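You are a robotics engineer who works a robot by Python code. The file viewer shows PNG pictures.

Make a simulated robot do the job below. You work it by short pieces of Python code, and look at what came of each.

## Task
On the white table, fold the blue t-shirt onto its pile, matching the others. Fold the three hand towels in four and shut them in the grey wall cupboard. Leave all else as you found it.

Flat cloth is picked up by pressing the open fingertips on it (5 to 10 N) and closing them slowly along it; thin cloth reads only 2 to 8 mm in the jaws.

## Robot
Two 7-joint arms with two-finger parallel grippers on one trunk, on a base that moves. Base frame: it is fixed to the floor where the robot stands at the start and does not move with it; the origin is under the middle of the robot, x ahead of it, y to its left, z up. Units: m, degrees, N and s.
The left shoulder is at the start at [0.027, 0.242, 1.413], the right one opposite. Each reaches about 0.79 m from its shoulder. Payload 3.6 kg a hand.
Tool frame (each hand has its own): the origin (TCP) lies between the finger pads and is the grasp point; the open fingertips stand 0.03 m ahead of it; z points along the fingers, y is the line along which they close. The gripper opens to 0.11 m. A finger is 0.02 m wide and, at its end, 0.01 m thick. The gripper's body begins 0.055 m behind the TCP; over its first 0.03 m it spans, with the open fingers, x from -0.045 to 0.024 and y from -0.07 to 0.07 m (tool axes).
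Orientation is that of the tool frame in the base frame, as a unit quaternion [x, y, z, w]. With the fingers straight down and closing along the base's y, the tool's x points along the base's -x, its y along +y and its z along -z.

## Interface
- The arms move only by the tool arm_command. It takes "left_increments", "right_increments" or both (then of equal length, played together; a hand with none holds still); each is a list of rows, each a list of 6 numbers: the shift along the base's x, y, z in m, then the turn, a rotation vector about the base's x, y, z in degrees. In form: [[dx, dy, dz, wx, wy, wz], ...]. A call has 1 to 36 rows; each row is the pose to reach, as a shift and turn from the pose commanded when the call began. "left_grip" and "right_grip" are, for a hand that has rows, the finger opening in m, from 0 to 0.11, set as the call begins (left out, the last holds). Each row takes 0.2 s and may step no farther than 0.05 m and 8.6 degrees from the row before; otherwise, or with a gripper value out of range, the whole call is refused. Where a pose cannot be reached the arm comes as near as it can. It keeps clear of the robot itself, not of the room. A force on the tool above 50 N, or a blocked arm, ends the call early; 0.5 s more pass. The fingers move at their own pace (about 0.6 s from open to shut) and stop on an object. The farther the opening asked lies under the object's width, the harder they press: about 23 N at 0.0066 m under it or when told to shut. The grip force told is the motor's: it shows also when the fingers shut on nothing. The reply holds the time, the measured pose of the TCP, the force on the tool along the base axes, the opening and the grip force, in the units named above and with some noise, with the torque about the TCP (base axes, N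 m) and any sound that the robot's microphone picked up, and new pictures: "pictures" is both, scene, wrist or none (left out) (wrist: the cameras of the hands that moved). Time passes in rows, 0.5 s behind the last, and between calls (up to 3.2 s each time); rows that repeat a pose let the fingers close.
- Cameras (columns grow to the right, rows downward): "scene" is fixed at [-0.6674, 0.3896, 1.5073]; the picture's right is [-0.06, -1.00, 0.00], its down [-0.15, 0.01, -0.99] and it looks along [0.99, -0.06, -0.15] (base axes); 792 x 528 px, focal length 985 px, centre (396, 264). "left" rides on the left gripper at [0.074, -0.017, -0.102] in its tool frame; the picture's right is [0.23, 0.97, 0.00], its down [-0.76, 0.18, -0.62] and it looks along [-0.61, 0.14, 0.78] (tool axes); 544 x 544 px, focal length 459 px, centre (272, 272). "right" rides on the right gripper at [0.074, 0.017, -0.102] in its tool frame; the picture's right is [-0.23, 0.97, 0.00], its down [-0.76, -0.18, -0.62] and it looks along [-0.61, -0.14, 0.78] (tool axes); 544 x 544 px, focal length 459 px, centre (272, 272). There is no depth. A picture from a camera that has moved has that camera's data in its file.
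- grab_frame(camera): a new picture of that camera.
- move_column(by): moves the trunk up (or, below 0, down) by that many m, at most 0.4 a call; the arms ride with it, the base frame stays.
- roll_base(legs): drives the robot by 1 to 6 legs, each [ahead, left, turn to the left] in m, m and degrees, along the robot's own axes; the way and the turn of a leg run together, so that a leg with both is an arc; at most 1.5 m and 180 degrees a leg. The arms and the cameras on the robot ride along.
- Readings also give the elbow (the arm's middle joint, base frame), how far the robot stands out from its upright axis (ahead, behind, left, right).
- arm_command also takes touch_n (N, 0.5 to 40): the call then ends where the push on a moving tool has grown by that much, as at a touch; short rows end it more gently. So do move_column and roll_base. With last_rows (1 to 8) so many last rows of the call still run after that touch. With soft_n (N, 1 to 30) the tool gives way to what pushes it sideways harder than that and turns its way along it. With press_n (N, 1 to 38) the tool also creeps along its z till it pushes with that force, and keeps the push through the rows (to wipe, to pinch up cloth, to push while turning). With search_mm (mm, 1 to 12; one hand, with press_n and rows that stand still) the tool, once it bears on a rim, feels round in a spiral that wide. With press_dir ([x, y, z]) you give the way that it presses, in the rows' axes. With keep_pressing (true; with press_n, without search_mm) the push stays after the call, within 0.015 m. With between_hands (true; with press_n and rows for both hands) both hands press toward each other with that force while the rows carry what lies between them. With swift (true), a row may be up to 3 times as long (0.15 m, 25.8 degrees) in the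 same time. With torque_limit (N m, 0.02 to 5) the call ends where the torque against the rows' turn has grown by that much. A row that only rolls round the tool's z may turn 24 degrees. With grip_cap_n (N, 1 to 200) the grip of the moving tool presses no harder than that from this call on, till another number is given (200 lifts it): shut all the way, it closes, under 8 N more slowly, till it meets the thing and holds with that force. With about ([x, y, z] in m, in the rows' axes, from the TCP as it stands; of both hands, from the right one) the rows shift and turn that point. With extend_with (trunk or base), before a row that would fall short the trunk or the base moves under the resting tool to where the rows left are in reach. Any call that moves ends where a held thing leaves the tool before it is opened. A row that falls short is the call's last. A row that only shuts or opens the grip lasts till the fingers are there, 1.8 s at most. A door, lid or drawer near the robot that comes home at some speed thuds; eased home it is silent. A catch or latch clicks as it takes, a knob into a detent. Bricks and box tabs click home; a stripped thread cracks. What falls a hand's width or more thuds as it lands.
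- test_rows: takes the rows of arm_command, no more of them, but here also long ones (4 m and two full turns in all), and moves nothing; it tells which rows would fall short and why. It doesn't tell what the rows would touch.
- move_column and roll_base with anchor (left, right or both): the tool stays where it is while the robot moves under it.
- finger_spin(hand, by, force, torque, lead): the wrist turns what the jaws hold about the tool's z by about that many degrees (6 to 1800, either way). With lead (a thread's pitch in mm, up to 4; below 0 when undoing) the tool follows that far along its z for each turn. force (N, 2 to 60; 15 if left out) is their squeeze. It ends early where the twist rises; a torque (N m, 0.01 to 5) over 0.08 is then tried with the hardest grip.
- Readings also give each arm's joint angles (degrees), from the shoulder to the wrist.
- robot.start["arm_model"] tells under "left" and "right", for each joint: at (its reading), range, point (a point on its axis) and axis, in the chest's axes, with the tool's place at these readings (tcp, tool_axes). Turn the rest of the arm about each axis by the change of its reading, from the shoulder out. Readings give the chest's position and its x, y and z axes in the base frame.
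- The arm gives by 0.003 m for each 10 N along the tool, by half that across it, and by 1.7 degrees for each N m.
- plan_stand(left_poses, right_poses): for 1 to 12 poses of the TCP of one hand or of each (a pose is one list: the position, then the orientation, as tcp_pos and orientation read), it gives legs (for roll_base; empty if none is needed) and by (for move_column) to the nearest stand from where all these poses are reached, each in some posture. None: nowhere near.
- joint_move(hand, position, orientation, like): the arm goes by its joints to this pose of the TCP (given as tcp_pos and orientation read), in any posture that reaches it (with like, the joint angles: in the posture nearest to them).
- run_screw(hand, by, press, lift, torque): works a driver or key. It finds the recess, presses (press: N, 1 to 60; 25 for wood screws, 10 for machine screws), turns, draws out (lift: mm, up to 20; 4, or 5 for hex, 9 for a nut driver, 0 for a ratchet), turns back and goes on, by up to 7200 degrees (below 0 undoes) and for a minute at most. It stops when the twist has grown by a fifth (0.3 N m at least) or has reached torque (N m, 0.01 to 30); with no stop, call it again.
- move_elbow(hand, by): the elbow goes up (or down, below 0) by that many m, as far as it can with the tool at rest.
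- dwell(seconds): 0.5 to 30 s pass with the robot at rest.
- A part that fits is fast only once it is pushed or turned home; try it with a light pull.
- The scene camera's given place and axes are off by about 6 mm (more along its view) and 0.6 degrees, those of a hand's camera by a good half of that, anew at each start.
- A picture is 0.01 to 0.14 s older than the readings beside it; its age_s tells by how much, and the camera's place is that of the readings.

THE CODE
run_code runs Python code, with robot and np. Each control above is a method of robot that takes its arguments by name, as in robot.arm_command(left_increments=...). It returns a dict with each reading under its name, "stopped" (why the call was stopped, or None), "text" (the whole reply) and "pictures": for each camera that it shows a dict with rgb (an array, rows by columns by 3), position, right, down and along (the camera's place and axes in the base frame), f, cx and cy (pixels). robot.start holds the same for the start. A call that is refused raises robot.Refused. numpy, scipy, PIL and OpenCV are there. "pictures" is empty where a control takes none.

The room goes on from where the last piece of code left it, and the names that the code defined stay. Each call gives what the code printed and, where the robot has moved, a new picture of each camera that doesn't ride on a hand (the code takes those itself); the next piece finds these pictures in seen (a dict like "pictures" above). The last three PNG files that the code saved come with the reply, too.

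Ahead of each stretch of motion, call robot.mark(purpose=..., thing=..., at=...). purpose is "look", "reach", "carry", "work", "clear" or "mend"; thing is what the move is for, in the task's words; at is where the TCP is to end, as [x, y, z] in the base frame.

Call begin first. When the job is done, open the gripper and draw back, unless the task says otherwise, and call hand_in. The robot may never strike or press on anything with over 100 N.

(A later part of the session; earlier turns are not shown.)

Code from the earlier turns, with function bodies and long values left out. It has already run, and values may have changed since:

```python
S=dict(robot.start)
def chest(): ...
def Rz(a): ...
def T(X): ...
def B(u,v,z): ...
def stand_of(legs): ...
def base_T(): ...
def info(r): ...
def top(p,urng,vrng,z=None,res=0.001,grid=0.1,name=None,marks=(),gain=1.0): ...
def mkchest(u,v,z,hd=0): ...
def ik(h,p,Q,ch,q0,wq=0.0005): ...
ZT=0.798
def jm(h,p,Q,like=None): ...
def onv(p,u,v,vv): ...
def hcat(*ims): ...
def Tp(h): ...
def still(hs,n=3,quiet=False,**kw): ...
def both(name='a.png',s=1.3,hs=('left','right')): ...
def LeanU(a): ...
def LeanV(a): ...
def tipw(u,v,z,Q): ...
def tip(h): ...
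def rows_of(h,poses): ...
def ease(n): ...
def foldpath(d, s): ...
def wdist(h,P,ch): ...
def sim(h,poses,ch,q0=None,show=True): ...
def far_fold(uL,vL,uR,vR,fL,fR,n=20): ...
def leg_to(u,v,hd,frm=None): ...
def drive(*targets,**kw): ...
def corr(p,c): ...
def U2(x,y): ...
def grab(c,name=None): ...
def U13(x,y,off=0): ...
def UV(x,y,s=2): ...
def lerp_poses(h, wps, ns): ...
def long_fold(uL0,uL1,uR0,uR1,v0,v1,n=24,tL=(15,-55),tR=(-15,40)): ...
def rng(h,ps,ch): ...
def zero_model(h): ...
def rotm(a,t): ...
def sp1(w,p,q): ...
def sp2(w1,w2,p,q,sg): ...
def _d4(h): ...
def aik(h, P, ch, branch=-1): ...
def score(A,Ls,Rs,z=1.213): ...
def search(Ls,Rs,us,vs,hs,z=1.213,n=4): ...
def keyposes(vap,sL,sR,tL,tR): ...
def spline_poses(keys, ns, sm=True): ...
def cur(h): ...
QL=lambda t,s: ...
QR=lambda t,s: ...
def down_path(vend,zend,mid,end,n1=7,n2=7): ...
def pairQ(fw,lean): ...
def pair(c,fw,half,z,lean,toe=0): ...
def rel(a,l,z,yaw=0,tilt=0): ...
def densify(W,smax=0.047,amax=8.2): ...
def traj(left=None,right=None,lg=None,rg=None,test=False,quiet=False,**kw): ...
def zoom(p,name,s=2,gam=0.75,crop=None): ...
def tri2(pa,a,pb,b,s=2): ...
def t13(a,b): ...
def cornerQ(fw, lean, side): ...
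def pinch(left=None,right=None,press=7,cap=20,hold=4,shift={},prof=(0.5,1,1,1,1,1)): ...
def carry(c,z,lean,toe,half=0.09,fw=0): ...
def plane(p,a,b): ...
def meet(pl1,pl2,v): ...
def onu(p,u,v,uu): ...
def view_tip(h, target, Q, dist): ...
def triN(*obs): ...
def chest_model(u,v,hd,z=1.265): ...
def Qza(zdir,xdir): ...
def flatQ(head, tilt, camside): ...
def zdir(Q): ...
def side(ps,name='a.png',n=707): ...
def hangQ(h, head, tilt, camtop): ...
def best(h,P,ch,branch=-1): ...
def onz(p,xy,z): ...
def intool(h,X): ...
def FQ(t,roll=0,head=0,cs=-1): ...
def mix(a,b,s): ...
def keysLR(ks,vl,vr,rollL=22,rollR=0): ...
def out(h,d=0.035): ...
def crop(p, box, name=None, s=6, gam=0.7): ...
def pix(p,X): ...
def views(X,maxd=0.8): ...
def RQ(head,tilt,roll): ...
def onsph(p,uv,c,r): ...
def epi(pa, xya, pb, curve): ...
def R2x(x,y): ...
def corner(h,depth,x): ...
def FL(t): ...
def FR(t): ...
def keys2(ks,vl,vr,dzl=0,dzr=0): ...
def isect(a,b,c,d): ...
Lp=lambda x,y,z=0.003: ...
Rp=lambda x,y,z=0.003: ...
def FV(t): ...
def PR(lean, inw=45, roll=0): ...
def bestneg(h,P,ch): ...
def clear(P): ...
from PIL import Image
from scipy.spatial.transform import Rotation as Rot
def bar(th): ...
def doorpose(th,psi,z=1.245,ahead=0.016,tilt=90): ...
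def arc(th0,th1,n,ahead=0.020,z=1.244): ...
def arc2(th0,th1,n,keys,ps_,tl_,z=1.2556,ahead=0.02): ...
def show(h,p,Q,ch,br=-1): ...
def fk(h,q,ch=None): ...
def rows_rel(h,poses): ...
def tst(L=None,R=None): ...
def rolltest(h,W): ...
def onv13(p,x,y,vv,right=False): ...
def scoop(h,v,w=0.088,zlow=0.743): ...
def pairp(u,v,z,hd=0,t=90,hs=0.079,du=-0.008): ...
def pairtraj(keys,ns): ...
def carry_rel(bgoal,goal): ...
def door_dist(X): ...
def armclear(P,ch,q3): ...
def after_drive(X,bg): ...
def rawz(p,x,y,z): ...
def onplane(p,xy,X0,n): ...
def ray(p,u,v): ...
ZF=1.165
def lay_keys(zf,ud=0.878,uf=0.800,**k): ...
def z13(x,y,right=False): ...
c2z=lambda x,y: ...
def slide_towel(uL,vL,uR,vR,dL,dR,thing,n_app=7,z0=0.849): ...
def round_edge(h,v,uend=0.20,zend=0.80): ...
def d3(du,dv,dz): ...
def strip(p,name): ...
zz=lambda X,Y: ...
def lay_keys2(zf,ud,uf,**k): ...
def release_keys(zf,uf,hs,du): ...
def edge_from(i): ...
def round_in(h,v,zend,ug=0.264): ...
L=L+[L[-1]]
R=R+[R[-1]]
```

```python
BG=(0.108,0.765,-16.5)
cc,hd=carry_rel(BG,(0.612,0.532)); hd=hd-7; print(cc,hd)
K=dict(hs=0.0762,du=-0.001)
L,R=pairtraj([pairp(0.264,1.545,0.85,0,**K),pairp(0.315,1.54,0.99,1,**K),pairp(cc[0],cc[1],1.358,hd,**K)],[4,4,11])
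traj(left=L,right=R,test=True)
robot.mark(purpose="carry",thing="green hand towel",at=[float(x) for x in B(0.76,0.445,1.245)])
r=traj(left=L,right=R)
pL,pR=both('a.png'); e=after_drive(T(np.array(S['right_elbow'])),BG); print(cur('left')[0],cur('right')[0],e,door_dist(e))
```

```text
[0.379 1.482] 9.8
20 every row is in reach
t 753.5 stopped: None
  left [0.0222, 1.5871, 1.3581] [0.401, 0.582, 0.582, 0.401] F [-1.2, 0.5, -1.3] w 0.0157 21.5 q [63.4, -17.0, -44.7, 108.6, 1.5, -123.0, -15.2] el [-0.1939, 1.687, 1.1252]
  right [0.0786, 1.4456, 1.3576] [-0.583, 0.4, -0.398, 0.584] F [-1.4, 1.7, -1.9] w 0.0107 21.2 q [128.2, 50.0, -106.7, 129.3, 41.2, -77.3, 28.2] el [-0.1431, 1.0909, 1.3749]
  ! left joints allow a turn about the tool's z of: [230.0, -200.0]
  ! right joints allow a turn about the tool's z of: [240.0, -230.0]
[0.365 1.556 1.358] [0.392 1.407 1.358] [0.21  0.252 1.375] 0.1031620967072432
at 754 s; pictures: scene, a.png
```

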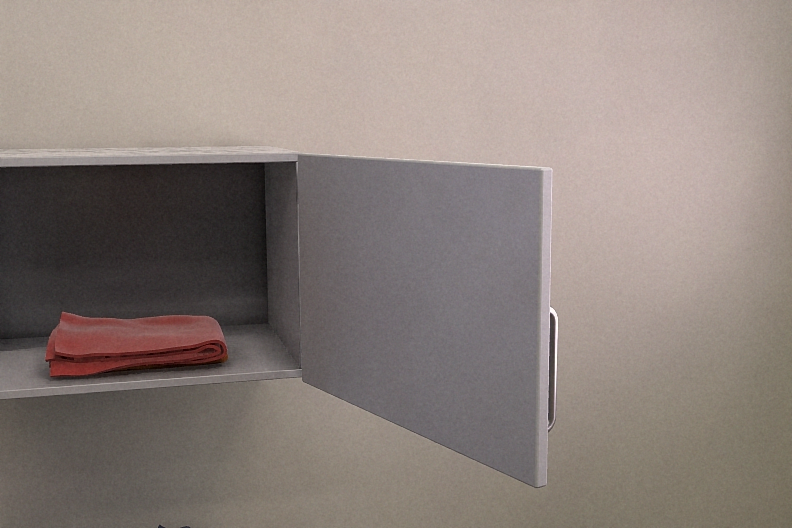

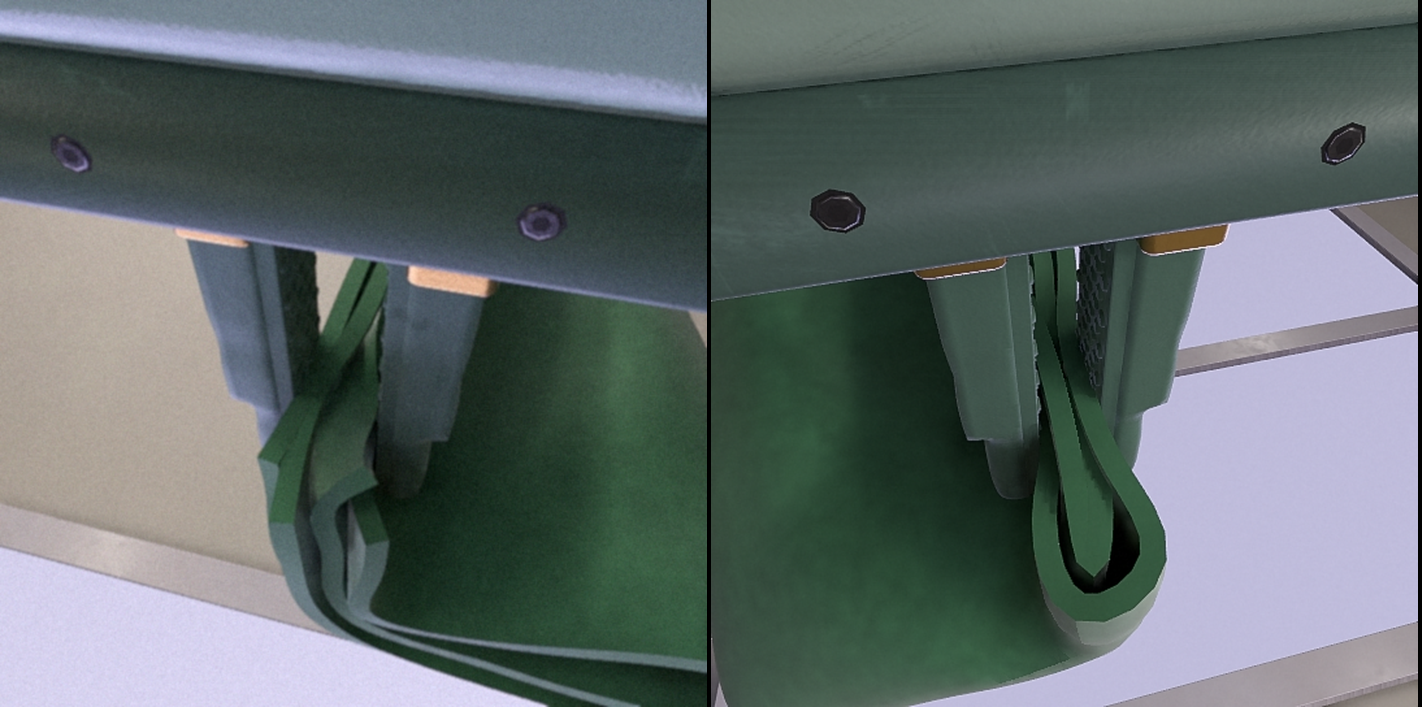

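```python
drive(BG)
pL,pR=both('a.png'); print(cur('left')[0],cur('right')[0],door_dist(T(np.array(S['right_elbow']))))
ps=grab('scene'); Image.fromarray(ps['rgb'][160:400,0:320]).resize((1280,960),Image.LANCZOS).save('s.png')
```

```text
t 759.8 stopped: None
  left [0.4623, 0.7341, 1.3581] [0.478, 0.521, 0.521, 0.478] F [-1.0, 1.0, -1.5] w 0.0157 22.0 q [63.4, -17.0, -44.7, 108.5, 1.4, -122.9, -15.2] el [0.281, 0.889, 1.125]
  right [0.4778, 0.5825, 1.3578] [-0.522, 0.477, -0.475, 0.523] F [-0.8, 2.3, -2.1] w 0.0107 21.3 q [128.2, 50.0, -106.7, 129.2, 41.2, -77.3, 28.1] el [0.1668, 0.3019, 1.375]
base (array([0.118, 0.774]), -15.6) stands out [0.56, 0.31, 0.31, 0.53]
[0.628 0.625 1.358] [0.613 0.473 1.358] 0.10917817936604107
at 761 s; pictures: scene, a.png, s.png
```

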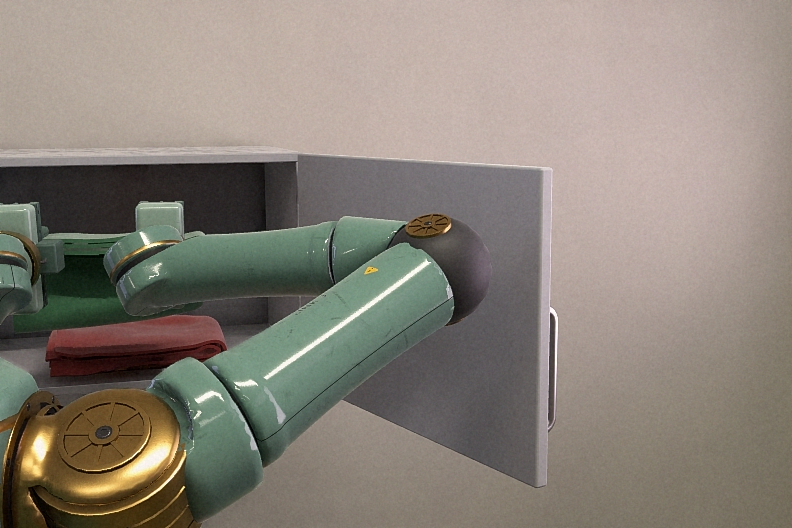

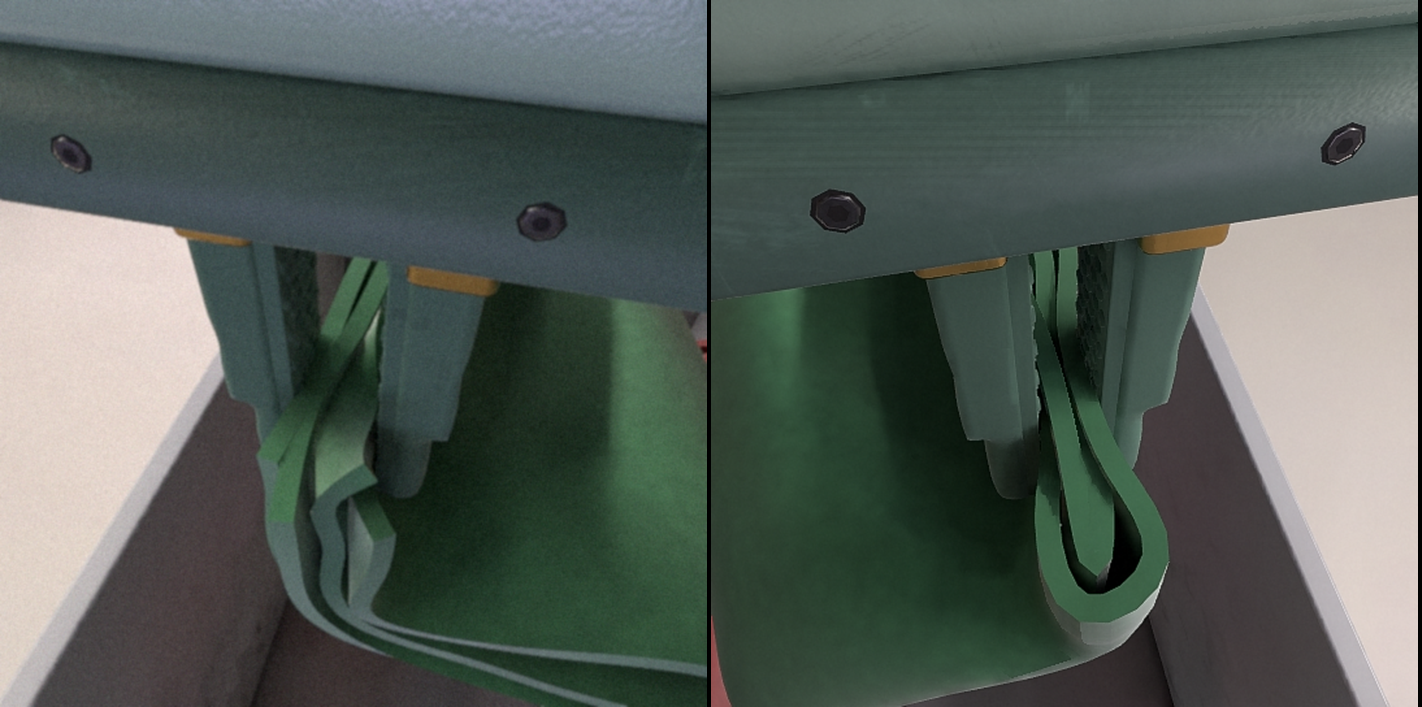

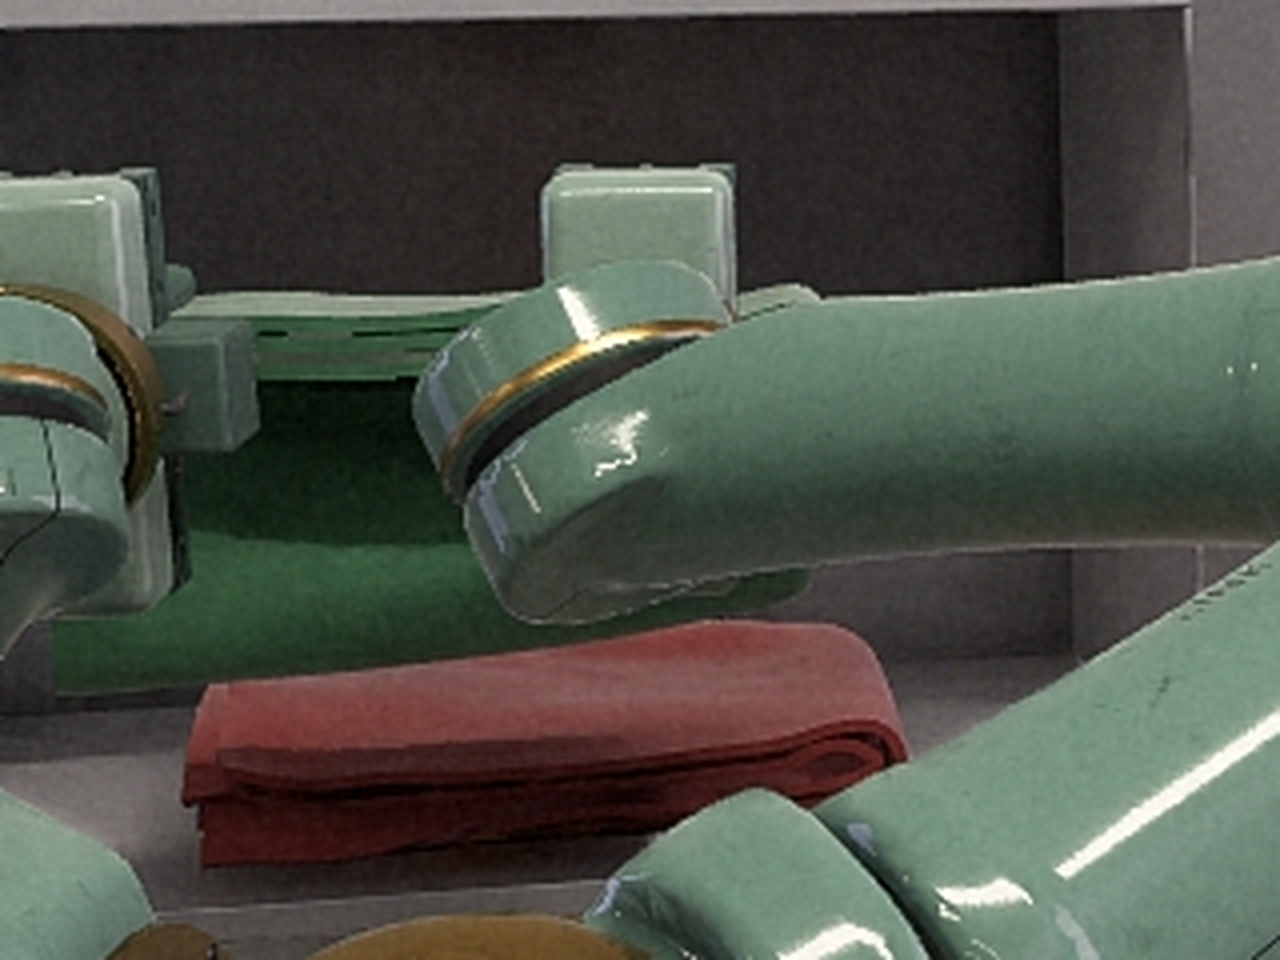

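```python
print('green end',[np.round(onu(ps,*xy,0.665),3) for xy in [(14,334),(55,331),(130,323),(190,311)]])
VC=0.519; K=dict(hs=0.0757,du=-0.001)
Kin=[pairp(0.730,VC+0.004,1.358,-1,**K),pairp(0.878,VC,1.350,0,**K)]
L,R=pairtraj(Kin+lay_keys2(1.207,0.878,0.777,**K),[6,8,4,3,3,4])
r=traj(left=L,right=R,test=True)
```

```text
green end [array([0.665, 0.66 , 1.244]), array([0.665, 0.613, 1.245]), array([0.665, 0.524, 1.25 ]), array([0.665, 0.451, 1.261])]
29 every row is in reach
at 761 s; pictures: scene
```

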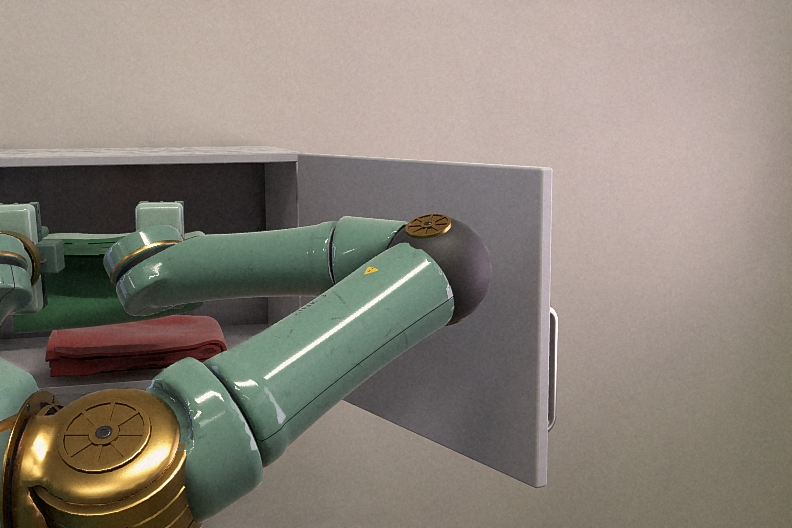

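```python
r=traj(left=L,right=R)
pL,pR=both('a.png'); print(cur('left')[0],cur('right')[0],door_dist(T(np.array(S['right_elbow']))))
crop(pL,(100,650,750,1088),'c.png',s=4,gam=0.6)
```

```text
t 767.7 stopped: None
  left [0.6204, 0.7314, 1.2546] [0.569, 0.69, 0.347, 0.282] F [-0.4, 0.9, -1.0] w 0.0139 17.7 q [81.6, -17.0, -34.6, 58.1, 30.4, -117.2, -3.7] el [0.313, 0.89, 1.2159]
  right [0.6511, 0.5828, 1.2552] [0.692, -0.566, 0.284, -0.345] F [-0.4, 1.0, -0.1] w 0.0107 21.4 q [126.6, 22.9, -125.5, 72.3, 102.3, -38.9, -39.1] el [0.247, 0.4179, 1.4021]
  ! left joints allow a turn about the tool's z of: [190.0, -180.0]
  ! right joints allow a turn about the tool's z of: [220.0, -130.0]
[0.777 0.594 1.237] [0.777 0.443 1.237] 0.16811273268744822
at 768 s; pictures: scene, a.png, c.png
```

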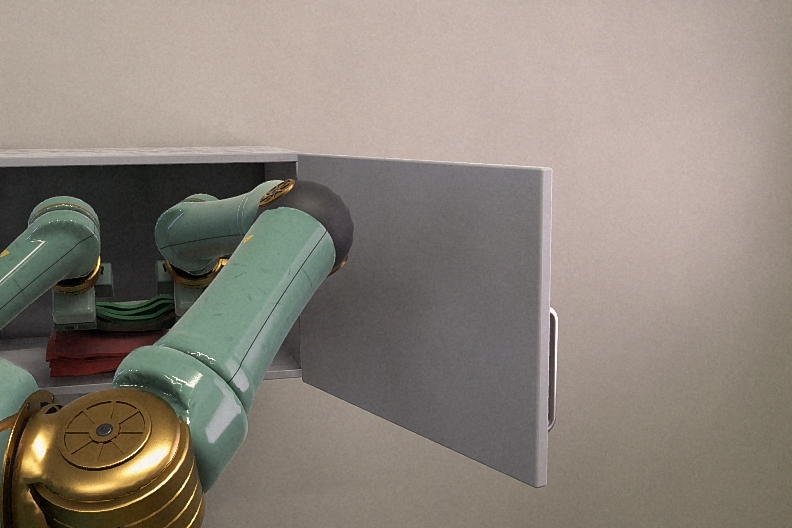

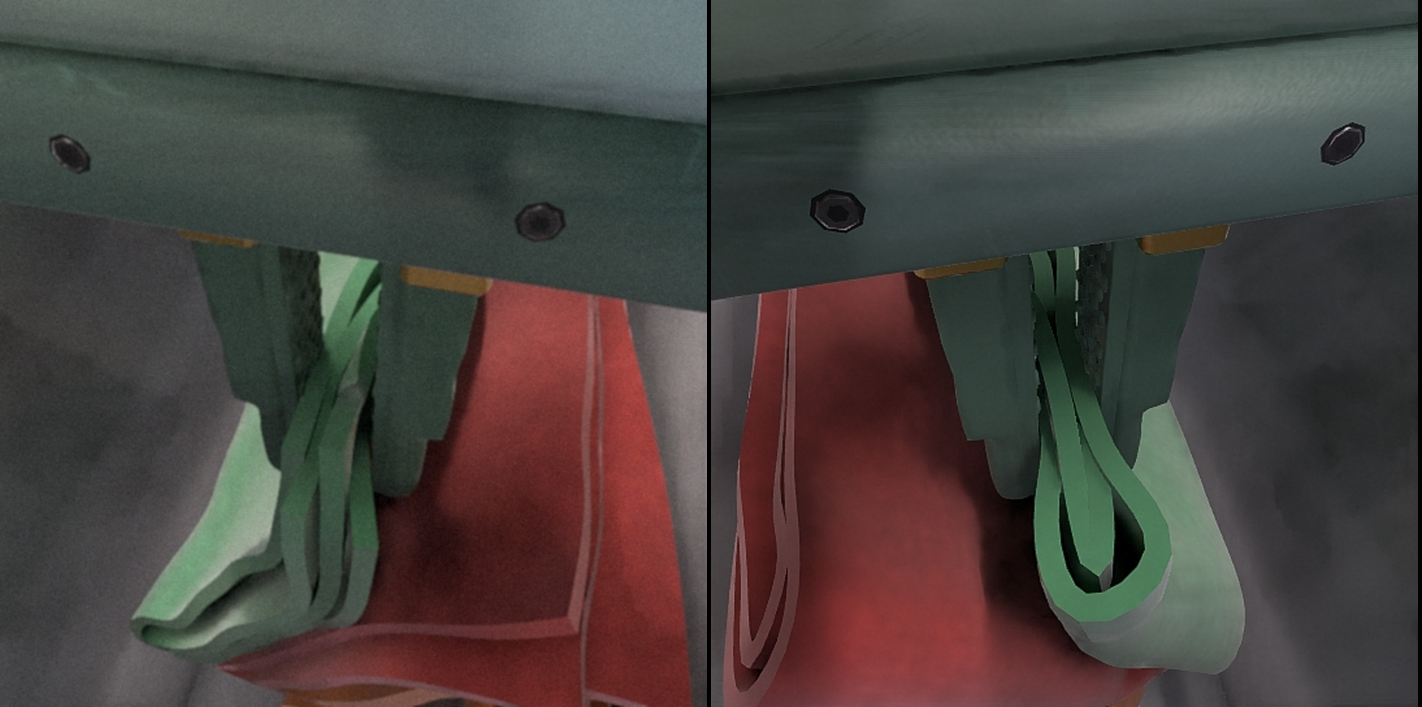

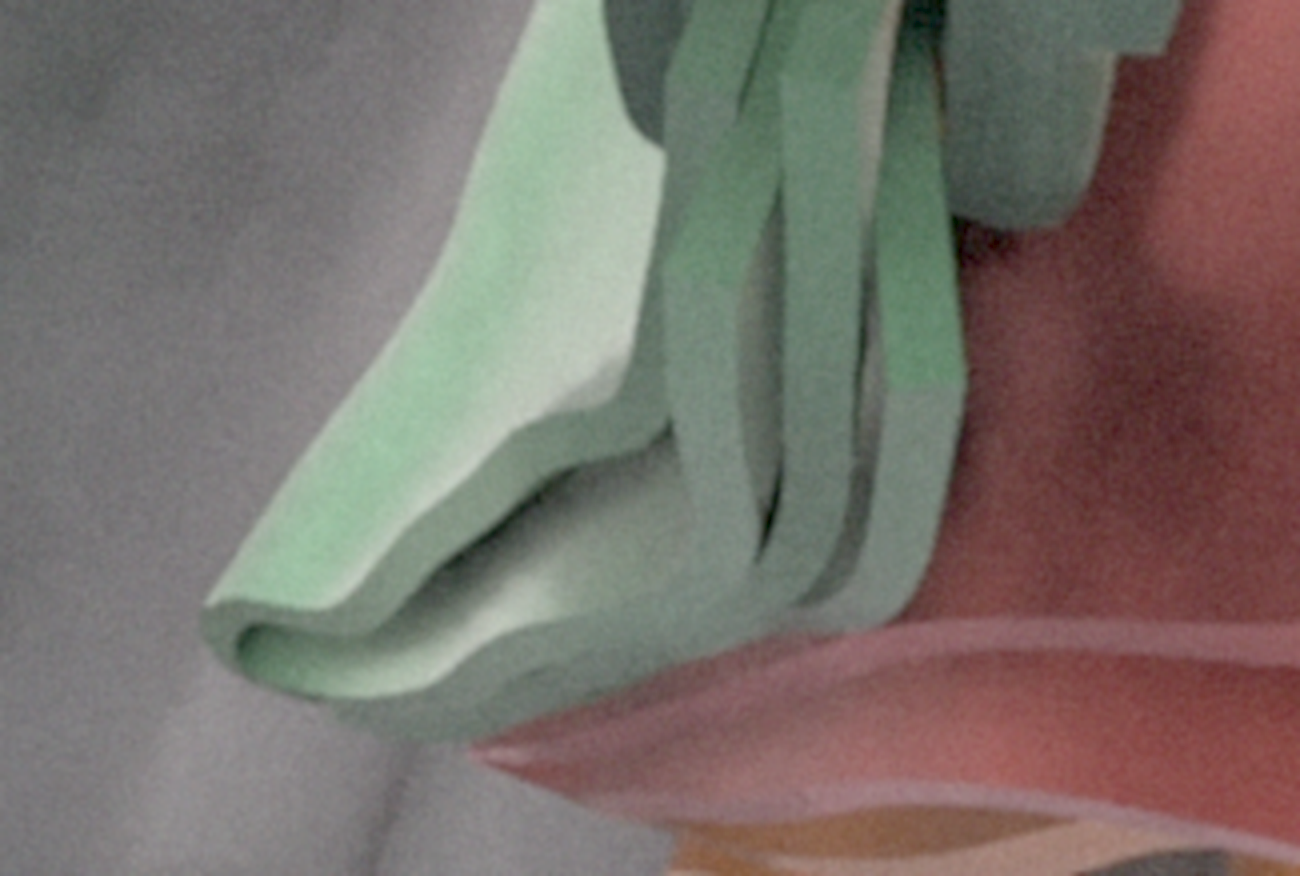

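```python
def release_keys(zf,uf,hs,du):
    return [pairp(uf-0.003,VC,zf+0.032,0,53,hs=hs,du=du),pairp(uf-0.04,VC,zf+0.034,0,53,hs=hs+0.007,du=du),pairp(uf-0.075,VC,zf+0.045,0,54,hs=hs+0.011,du=du),pairp(0.67,VC+0.008,zf+0.065,0,58,hs=hs+0.014,du=0)]
L,R=pairtraj(release_keys(1.207,0.777,**K),[2,4,3,3])
traj(left=L,right=R,test=True)
robot.mark(purpose="clear",thing="green hand towel",at=[float(x) for x in R[-1][0]])
r=traj(left=L,right=R,lg=0.034,rg=0.034,grip_cap_n=200)
pL,pR=both('a.png'); print(cur('left')[0],cur('right')[0],door_dist(T(np.array(S['right_elbow']))))
ps=grab('scene'); Image.fromarray(ps['rgb'][280:400,30:250]).resize((1320,720),Image.LANCZOS).save('s.png')
```

```text
13 every row is in reach
t 770.7 stopped: None
  left [0.5099, 0.7323, 1.2881] [0.55, 0.681, 0.373, 0.309] F [-1.0, 0.8, -1.3] w 0.0339 0.1 q [70.4, -20.9, -35.0, 88.8, 40.3, -153.6, 14.4] el [0.29, 0.872, 1.1651]
  right [0.5451, 0.5571, 1.2878] [0.674, -0.556, 0.307, -0.377] F [-0.6, 1.2, -0.3] w 0.0336 0.1 q [136.8, 42.4, -121.9, 104.9, 81.3, -47.9, -14.5] el [0.173, 0.3312, 1.4149]
  ! left joints allow a turn about the tool's z of: [200.0, -160.0]
  ! right joints allow a turn about the tool's z of: [190.0, -160.0]
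[0.67  0.617 1.272] [0.67  0.438 1.272] 0.1312281998412277
at 771 s; pictures: scene, a.png, s.png
```

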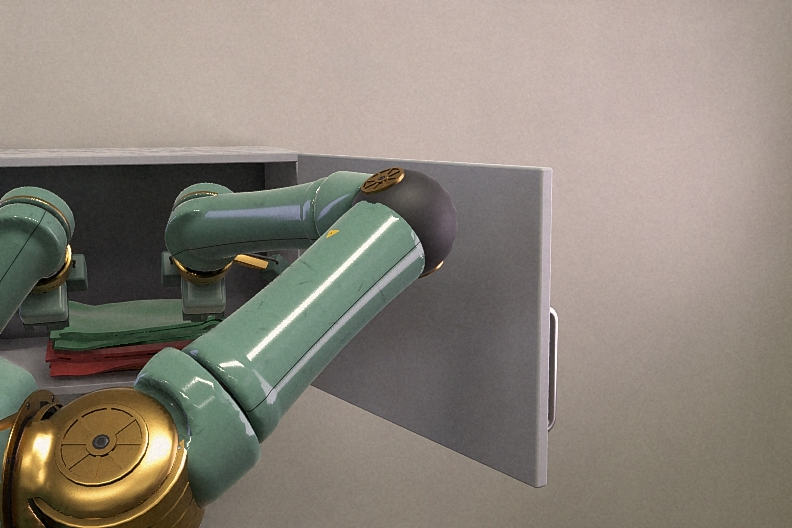

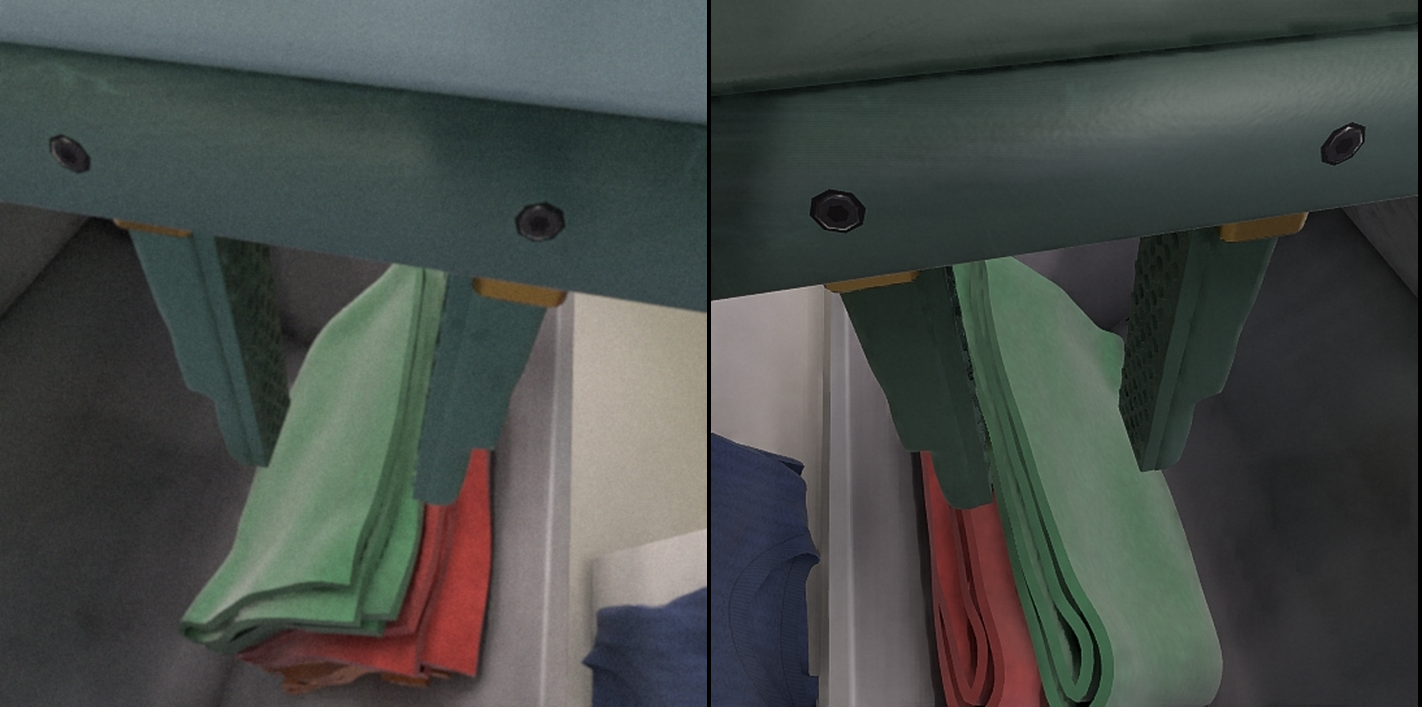

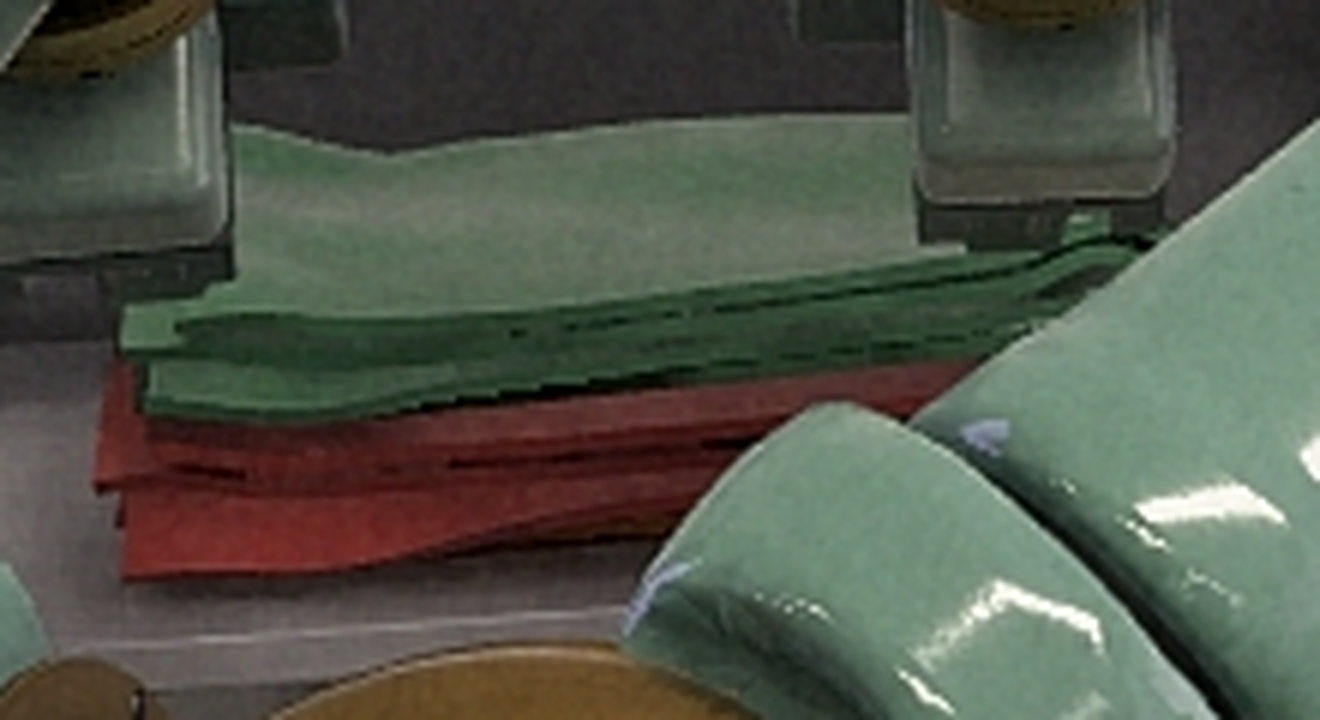

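```python
h=ZF-ZT
print('nearest red edge',np.round(Lp(478,675,h+0.004),3),np.round(Rp(921,455,h+0.005),3),np.round(Rp(945,700,h+0.012),3),'floor front',np.round(Lp(552,690,h),3),np.round(Rp(836,690,h),3))
def cands(P,ch):
    a=aik('right',tipw(*P[0],P[1]),ch,branch=-1); o=[]
    for q3 in (-135,-115,-90):
        m=np.where((np.abs(a[0][:,2]-q3)<3)&(a[0][:,0]>20))[0]
        if len(m)==0: o.append('--'); continue
        i=m[np.argmax(a[1][m])]; o.append(f"{a[1][i]:4.0f}{np.round(a[0][i]).astype(int)}".replace('  ',' '))
    return ' | '.join(o)
PSI=lambda t: np.interp(t,[0,20,40,60,80,110],[14,24,34,38,34,32])
for bs in [(-0.06,0.725,-15.6),(-0.085,0.72,-15.6),(-0.05,0.70,-25)]:
    ch=chest_model(*bs); print(bs)
    for t in (110,95,80,65,50,35,20,0):
        print('  ',t,cands(doorpose(t,PSI(t),ahead=0.02),ch))
```

```text
nearest red edge [0.736 0.636 1.169] [0.744 0.515 1.17 ] [0.735 0.412 1.177] floor front [0.705 0.64  1.165] [0.699 0.418 1.165]
(-0.06, 0.725, -15.6)
   110  12[ 133  85 -135  76 -152 -68 101] |   8[ 115  86 -115  76 -156 -68 103] |   5[ 92  86 -90  76 -159 -68 105]
   95  -11[ 146 104 -135 107 175 -49 115] |  -9[ 120 100 -115 107 -173 -47 104] |   0[ 91  99 -90 107 -164 -47  96]
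   80   6[ 143 105 -135 129 158 -26 120] |  -13[ 119 101 -115 129 177 -24 101] |  -2[ 91 100 -90 129 -166 -24  85]
   65   3[ 134  84 -135 140 -75  -8 -14] |   1[ 115  85 -115 140 -70  -6 -20] |  -2[ 91 86 -90 140 -59 -3 -32]
   50  12[ 131  51 -135 139 -27 -42 -31] |  12[ 113  58 -115 139 -16 -35 -54] |  12[ 91 61 -90 139  2 -31 -80]
   35  12[ 132  21 -135 125  -8 -62 -17] |  32[ 114  32 -115 125  -2 -53 -46] |  43[ 91 37 -90 125  9 -48 -77]
   20  12[ 130  0 -135 101  6 -60 -13] |  32[ 114  12 -115 101  7 -56 -43] |  39[ 92 16 -90 101 11 -53 -76]
   0   3[ 113 -20 -135  49  15 -35 -33] |   9[ 104 -14 -115  49  11 -36 -54] |  11[ 93 -12 -90 49  5 -36 -79]
(-0.085, 0.72, -15.6)
   110  12[ 129  80 -135  74 -147 -67  97] |  11[ 113  82 -115  74 -153 -67 101] |   4[ 92  83 -90  74 -160 -66 104]
   95  -11[ 141  97 -135 105 -175 -44 104] |  -6[ 118  95 -115 105 -170 -44 100] |  -1[ 91  95 -90 105 -165 -44  96]
   80  -10[ 139  97 -135 127 174 -21 102] |  -11[ 117  95 -115 127 -175 -20  92] |  -2[ 91  95 -90 127 -166 -20  84]
   65   9[ 132  77 -135 136 -70 -14 -14] |   4[ 114  80 -115 136 -62  -9 -25] |  -0[ 91 80 -90 136 -36 -5 -55]
   50  12[ 130  46 -135 134 -29 -43 -26] |  25[ 113  54 -115 134 -18 -34 -51] |  24[ 91 57 -90 134  2 -29 -81]
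   35  12[ 131  18 -135 119 -10 -59 -15] |  32[ 114  29 -115 119  -4 -49 -45] |  40[ 92 34 -90 119  8 -45 -78]
   20  12[ 128  -2 -135  94  4 -55 -14] |  32[ 113  9 -115  94  5 -51 -43] |  36[ 92 13 -90 94  9 -48 -77]
   0  -2[ 104 -25 -135  28  14 -23 -42] |   1[ 100 -22 -115  28  8 -23 -59] |   2[ 93 -21 -90 28  0 -23 -80]
(-0.05, 0.7, -25)
   110  12[ 124  69 -135  78 -138 -65  91] |  14[ 111  73 -115  78 -150 -63  97] |   3[ 92  74 -90  78 -161 -62 104]
   95   8[ 133  83 -135 108 -156 -41  87] |   3[ 115  84 -115 108 -161 -41  91] |  -3[ 92  85 -90 108 -167 -40  95]
   80  12[ 133  81 -135 129 -144 -19  62] |   8[ 115  83 -115 129 -156 -17  72] |  -4[ 91  84 -90 129 -168 -17  84]
   65  12[ 131  61 -135 137 -63 -25 -11] |  10[ 113  66 -115 137 -54 -15 -29] |   3[ 91 68 -90 137 -13 -8 -76]
   50  12[ 132  30 -135 133 -28 -52 -16] |  27[ 114  41 -115 133 -18 -39 -44] |  27[ 91 44 -90 133  4 -32 -82]
   35  12[ 136  2 -135 118  -8 -64  -3] |  32[ 116  16 -115 118  -4 -52 -39] |  41[ 91 21 -90 118  9 -46 -79]
   20   6[ 133 -17 -135  92  6 -56  -4] |  19[ 115  -4 -115  92  6 -51 -38] |  24[ 92  1 -90 92 10 -48 -77]
   0  -27[ 105 -37 -135  26  17 -22 -44] |  -24[ 100 -34 -115  26  10 -23 -60] |  -22[ 92 -33 -90 26  0 -23 -80]
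at 771 s; pictures: none, as the robot has not moved
```

```python
def dp2(t,psi,tilt,below,z=1.244,ahead=0.02):
    p,Q=doorpose(t,psi,z=z,ahead=ahead,tilt=tilt)
    return p,(Q*Rot.from_euler('z',180,degrees=True) if below else Q)
for bs in [(-0.06,0.735,-15.6)]:
    ch=chest_model(*bs); print(bs)
    for nm,TI,below in [('down',lambda t:np.interp(t,[0,30,60,110],[80,70,55,55]),True),('down2',lambda t:np.interp(t,[0,30,60,110],[85,75,65,60]),True),('up',lambda t:np.interp(t,[0,30,60,110],[92,100,112,112]),False)]:
      print(nm)
      for t in (110,95,80,65,50,35,20,0):
        print('  ',t,cands(dp2(t,PSI(t),TI(t),below),ch))
```

```text
(-0.06, 0.735, -15.6)
down
   110  -5[ 145  77 -135  71 169 -80 -41] |   0[ 130  79 -115  71 164 -83 -36] |   5[110 80 -90 71 159 -87 -32]
   95  11[ 159  92 -135 103 146 -75 -18] |  17[ 138  91 -115 103 147 -74 -18] |  17[113 91 -90 103 147 -74 -19]
   80  10[ 160  91 -135 124 133 -63  0] |  30[ 140  91 -115 124 133 -63  0] |  31[115 91 -90 124 133 -62 -1]
   65  12[ 155  72 -135 133 119 -40  13] |  27[ 137  75 -115 133 116 -47  18] |  27[115 77 -90 133 115 -54 21]
   50  12[ 150  46 -135 132  65 -18  67] |  28[ 133  54 -115 132  79 -33  56] |  29[111 56 -90 132 84 -48 52]
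   35  12[ 145  21 -135 121  12 -27 139] |  31[ 128  32 -115 121  43 -36  99] |  46[105 36 -90 121 58 -51 77]
   20  12[ 138  1 -135 100  17 -34 150] |  32[ 122  12 -115 100  35 -41 114] |  40[101 17 -90 100 44 -54 86]
   0   4[ 117 -19 -135  49  36 -24 124] |  10[ 108 -13 -115  49  36 -30 103] |  13[ 97 -10 -90 49 32 -37 81]
down2
   110  -8[ 144  79 -135  72 172 -77 -45] |  -3[ 128  80 -115  72 167 -80 -41] |   2[108 81 -90 72 162 -83 -37]
   95  12[ 158  95 -135 104 148 -70 -23] |  14[ 136  94 -115 104 150 -68 -25] |  13[110 94 -90 104 151 -66 -27]
   80  11[ 159  97 -135 126 131 -56  -7] |  31[ 137  95 -115 126 133 -53  -9] |  30[111 95 -90 126 134 -51 -12]
   65  12[ 151  78 -135 136 110 -30  10] |  20[ 133  81 -115 136 109 -35  13] |  20[109 81 -90 136 108 -39 15]
   50  12[ 145  50 -135 136  26 -19 101] |  21[ 128  57 -115 136  54 -28  71] |  21[106 59 -90 136 67 -40 58]
   35  12[ 142  22 -135 123  4 -36 148] |  32[ 124  33 -115 123  28 -39 110] |  44[102 37 -90 123 46 -49 83]
   20  12[ 136  1 -135 101  12 -42 156] |  32[ 120  13 -115 101  25 -45 122] |  40[ 98 17 -90 101 34 -53 92]
   0   5[ 115 -18 -135  50  22 -30 138] |  11[ 107 -12 -115  50  22 -33 116] |  13[ 95 -10 -90 50 19 -36 91]
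up
   110  12[ 115  79 -135  70 -109 -87  82] |  32[ 100  81 -115  70 -116 -84  84] |  42[ 79  82 -90  70 -122 -82  86]
   95  12[ 125  96 -135 103 -127 -62  68] |  32[ 103  94 -115 103 -124 -64  66] |  43[ 76  94 -90 103 -121 -65  64]
   80  12[ 123  97 -135 124 -119 -46  42] |  32[ 101  95 -115 124 -115 -48  40] |  46[ 74  95 -90 124 -112 -51  39]
   65  12[ 116  78 -135 135 -85 -49  6] |  24[ 98  80 -115 135 -89 -44  6] |  24[ 75 81 -90 135 -92 -40  6]
   50  12[ 117  50 -135 135 -47 -65 -14] |  23[ 101  57 -115 135 -50 -51 -26] |  23[ 78 60 -90 135 -50 -38 -39]
   35  12[ 124  23 -135 123 -17 -76 -11] |  32[ 106  33 -115 123 -21 -61 -35] |  42[ 84 37 -90 123 -18 -47 -62]
   20  12[ 126  2 -135 101  1 -70  -9] |  32[ 109  13 -115 101  -4 -61 -36] |  41[ 88 18 -90 101 -5 -52 -68]
   0   5[ 112 -18 -135  50  11 -38 -29] |  11[ 104 -12 -115  50  6 -37 -49] |  13[ 92 -10 -90 50  0 -36 -74]
at 771 s; pictures: none, as the robot has not moved
```

```python
robot.mark(purpose="reach",thing="grey wall cupboard door handle",at=[float(x) for x in tipw(*dp2(110,36,110,False)[0],pairQ(36,110))[0]])
drive((-0.062,0.742,-15.6))
ps=grab('scene')
print(rawz(ps,537,487,1.153),rawz(ps,547,485,1.153),cur('left')[0],cur('right')[0])
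DA=np.array([0.692,0.300]); DB=np.array([0.2605,0.1455])
def handpts(p,Q,w=0.03):
    pts=[[x,y*s,z] for s in (1,-1) for x in (-0.01,0.01) for y,z in ((w/2+0.01,0.03),(w/2+0.016,0.015),(w/2+0.02,-0.04))]
    pts+=[[x,y,z] for x in (-0.045,0.024) for y in (-0.07,0.07) for z in (-0.055,-0.12)]+[[0.10,y,z] for y in (-0.005,0.04) for z in (-0.08,-0.13)]
    return [T(p+Q.apply(np.array(a))) for a in pts]
half=lambda hd,t: mix(flatQ(hd,t,-1),pairQ(hd,t),0.5)
PRE=dp2(110,36,110,False,ahead=-0.075); print(PRE[0])
keys=[cur('right'),(np.array([0.42,0.385,1.27]),half(10,82)),(np.array([0.285,0.30,1.25]),pairQ(22,104)),(np.array([0.20,0.17,1.23]),pairQ(30,110)),(PRE[0]+[0.002,-0.004,0],PRE[1])]
R=spline_poses(keys,[7,7,5,5])
print([round(min(door_dist(x) for x in handpts(p,Q))-0.006,3) for p,Q in R])
L=spline_poses([cur('left'),(np.array([0.44,0.72,1.15]),flatQ(-10,52,1)),(np.array([0.38,0.90,1.02]),flatQ(-12,45,1))],[10,14])
traj(left=L,right=R,test=True)
PSI=lambda t: np.interp(t,[0,20,40,60,80,110],[12,24,34,38,36,36]); TI=lambda t:np.interp(t,[0,30,60,110],[92,100,110,110])
ARC=[tipw(*dp2(t,PSI(t),TI(t),False)[0],pairQ(PSI(t),TI(t))) for t in np.arange(110,-1,-5.0)]
print(tst(R=R[1::2][:12]+[R[-1]]+ARC))
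```

```text
t 772.5 stopped: None
  left [0.3383, 0.6647, 1.2873] [0.55, 0.681, 0.373, 0.307] F [-0.9, 1.5, -1.1] w 0.0339 0.0 q [70.4, -20.9, -34.9, 88.7, 40.3, -153.6, 14.4] el [0.1169, 0.8029, 1.1651]
  right [0.374, 0.4894, 1.2868] [0.676, -0.555, 0.306, -0.376] F [-0.4, 1.3, -0.2] w 0.0336 0.1 q [136.7, 42.3, -121.9, 104.8, 81.4, -47.8, -14.6] el [0.0012, 0.2623, 1.4148]
base (array([-0.066,  0.74 ]), -15.7) stands out [0.64, 0.28, 0.31, 0.51]
[0.259 0.151 1.153] [0.262 0.14  1.153] [0.488 0.585 1.271] [0.489 0.406 1.271]
[0.246 0.079 1.218]
[np.float64(0.099), np.float64(0.1), np.float64(0.096), np.float64(0.093), np.float64(0.09), np.float64(0.088), np.float64(0.086), np.float64(0.087), np.float64(0.09), np.float64(0.092), np.float64(0.092), np.float64(0.084), np.float64(0.074), np.float64(0.063), np.float64(0.052), np.float64(0.044), np.float64(0.054), np.float64(0.047), np.float64(0.041), np.float64(0.039), np.float64(0.043), np.float64(0.051), np.float64(0.05), np.float64(0.047), np.float64(0.048)]
25 left hand would fall short: row 17, 18, 19, 20, 21, 22, 23, 24, 25 (row 17: joint 4 at its end (1 is at the shoulder); short by 0.01 m and 0.0 degrees; the last pose is in reach with the trunk moved by 0.1 m; with extend_with the robot looks for a place from which the rows are in reach)
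every row is in reach
at 773 s; pictures: scene
```

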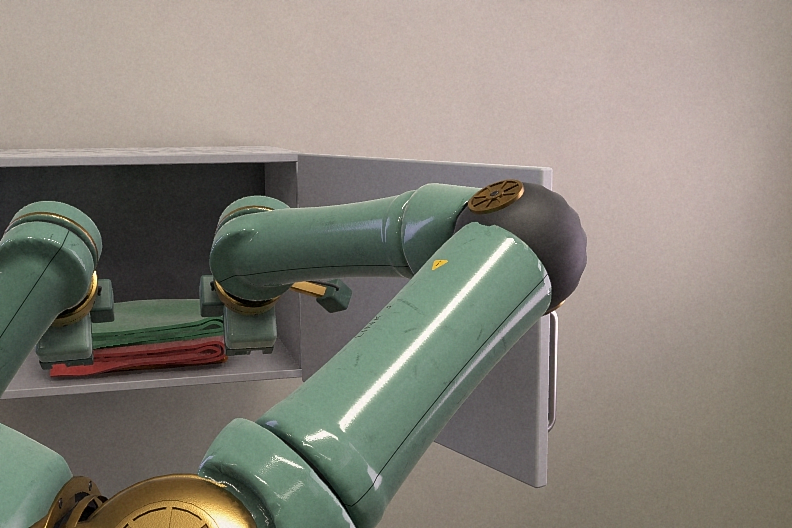

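```python
L=spline_poses([cur('left'),(np.array([0.475,0.72,1.13]),flatQ(-8,52,1)),(np.array([0.46,0.88,0.97]),flatQ(-10,45,1))],[10,14])
traj(left=L,right=R,test=True)
r=traj(left=L,right=R,rg=0.028)
pH=grab('right'); zoom(pH,'z.png'); print(cur('right')[0])
b=bar(110); print(b,[pix(pH,(b[0],b[1],z)) for z in (1.20,1.25,1.29)])
```

```text
25 every row is in reach
t 778.2 stopped: None
  left [0.2546, 0.9526, 0.9918] [0.646, 0.66, 0.274, 0.268] F [-0.6, 1.0, -1.1] w 0.0339 0.1 q [13.6, 43.7, -24.0, 132.8, 43.6, -99.9, -10.8] el [-0.065, 1.153, 1.0348]
  right [0.208, 0.1017, 1.2087] [0.524, 0.23, 0.75, -0.331] F [-1.3, 2.1, -2.1] w 0.0278 0.1 q [90.3, 76.3, -116.1, 44.8, -99.1, -117.0, 107.9] el [-0.1029, 0.165, 1.241]
  ! left joints allow a turn about the tool's z of: [190.0, -120.0]
  ! right joints allow a turn about the tool's z of: [60.0, -280.0]
[0.247 0.075 1.219]
[0.303 0.121] [(510, 664), (556, 881), (598, 1080)]
at 778 s; pictures: scene, z.png
```

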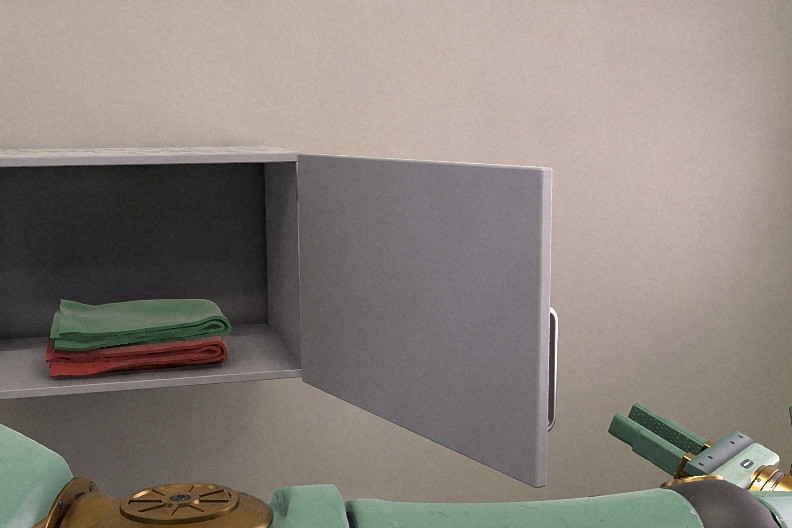

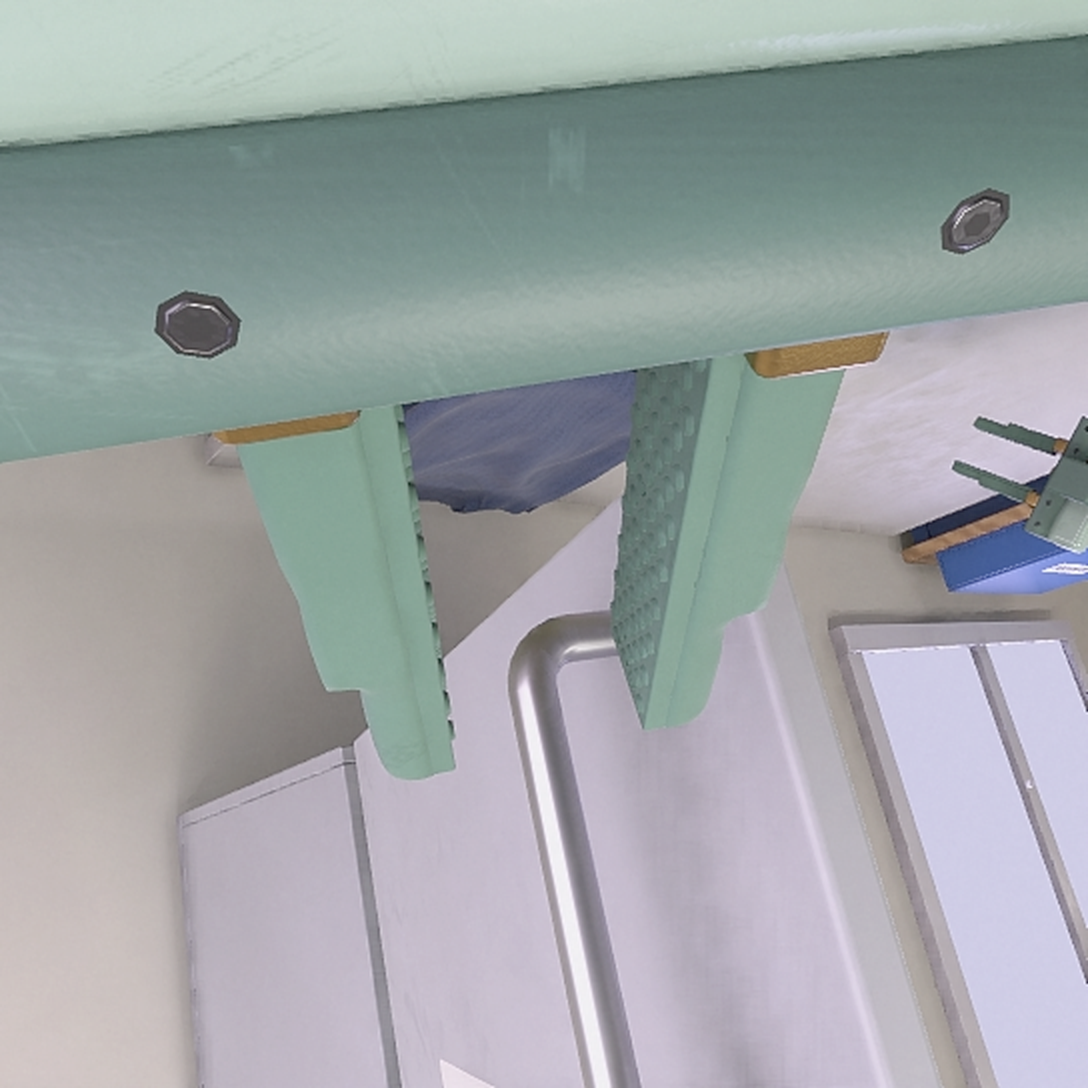

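```python
def err(t):
    b=bar(t); P=np.array([pix(pH,(b[0],b[1],z)) for z in (1.20,1.25,1.29)],float)
    return np.mean([np.interp(y,P[:,1],P[:,0])-x for x,y in [(537,700),(574,900),(608,1075)]])
ts=np.arange(107,112,0.1); t0=float(ts[np.argmin([abs(err(t)) for t in ts])]); print(t0,bar(t0))
right_off=np.array([np.sin(np.radians(36)),-np.cos(np.radians(36)),0])*0.003
p,Q=dp2(t0,36,110,False,ahead=0.021)
pm,_=dp2(t0,36,110,False,ahead=-0.025)
R=spline_poses([cur('right'),(pm+right_off,Q),(p+right_off,Q)],[3,4])
r=traj(right=R)
pH2=grab('right'); zoom(pH2,'z.png'); print(cur('right')[0])
```

```text
109.49999999999986 [0.301 0.124]
t 780.4 stopped: None
  right [0.2669, 0.1728, 1.2412] [0.525, 0.234, 0.749, -0.33] F [-1.3, 2.1, -2.1] w 0.0278 0.1 q [105.0, 76.0, -122.4, 62.4, -112.8, -92.6, 91.8] el [-0.1001, 0.165, 1.264]
  ! right joints allow a turn about the tool's z of: [80.0, -260.0]
[0.319 0.133 1.251]
at 780 s; pictures: scene, z.png
```

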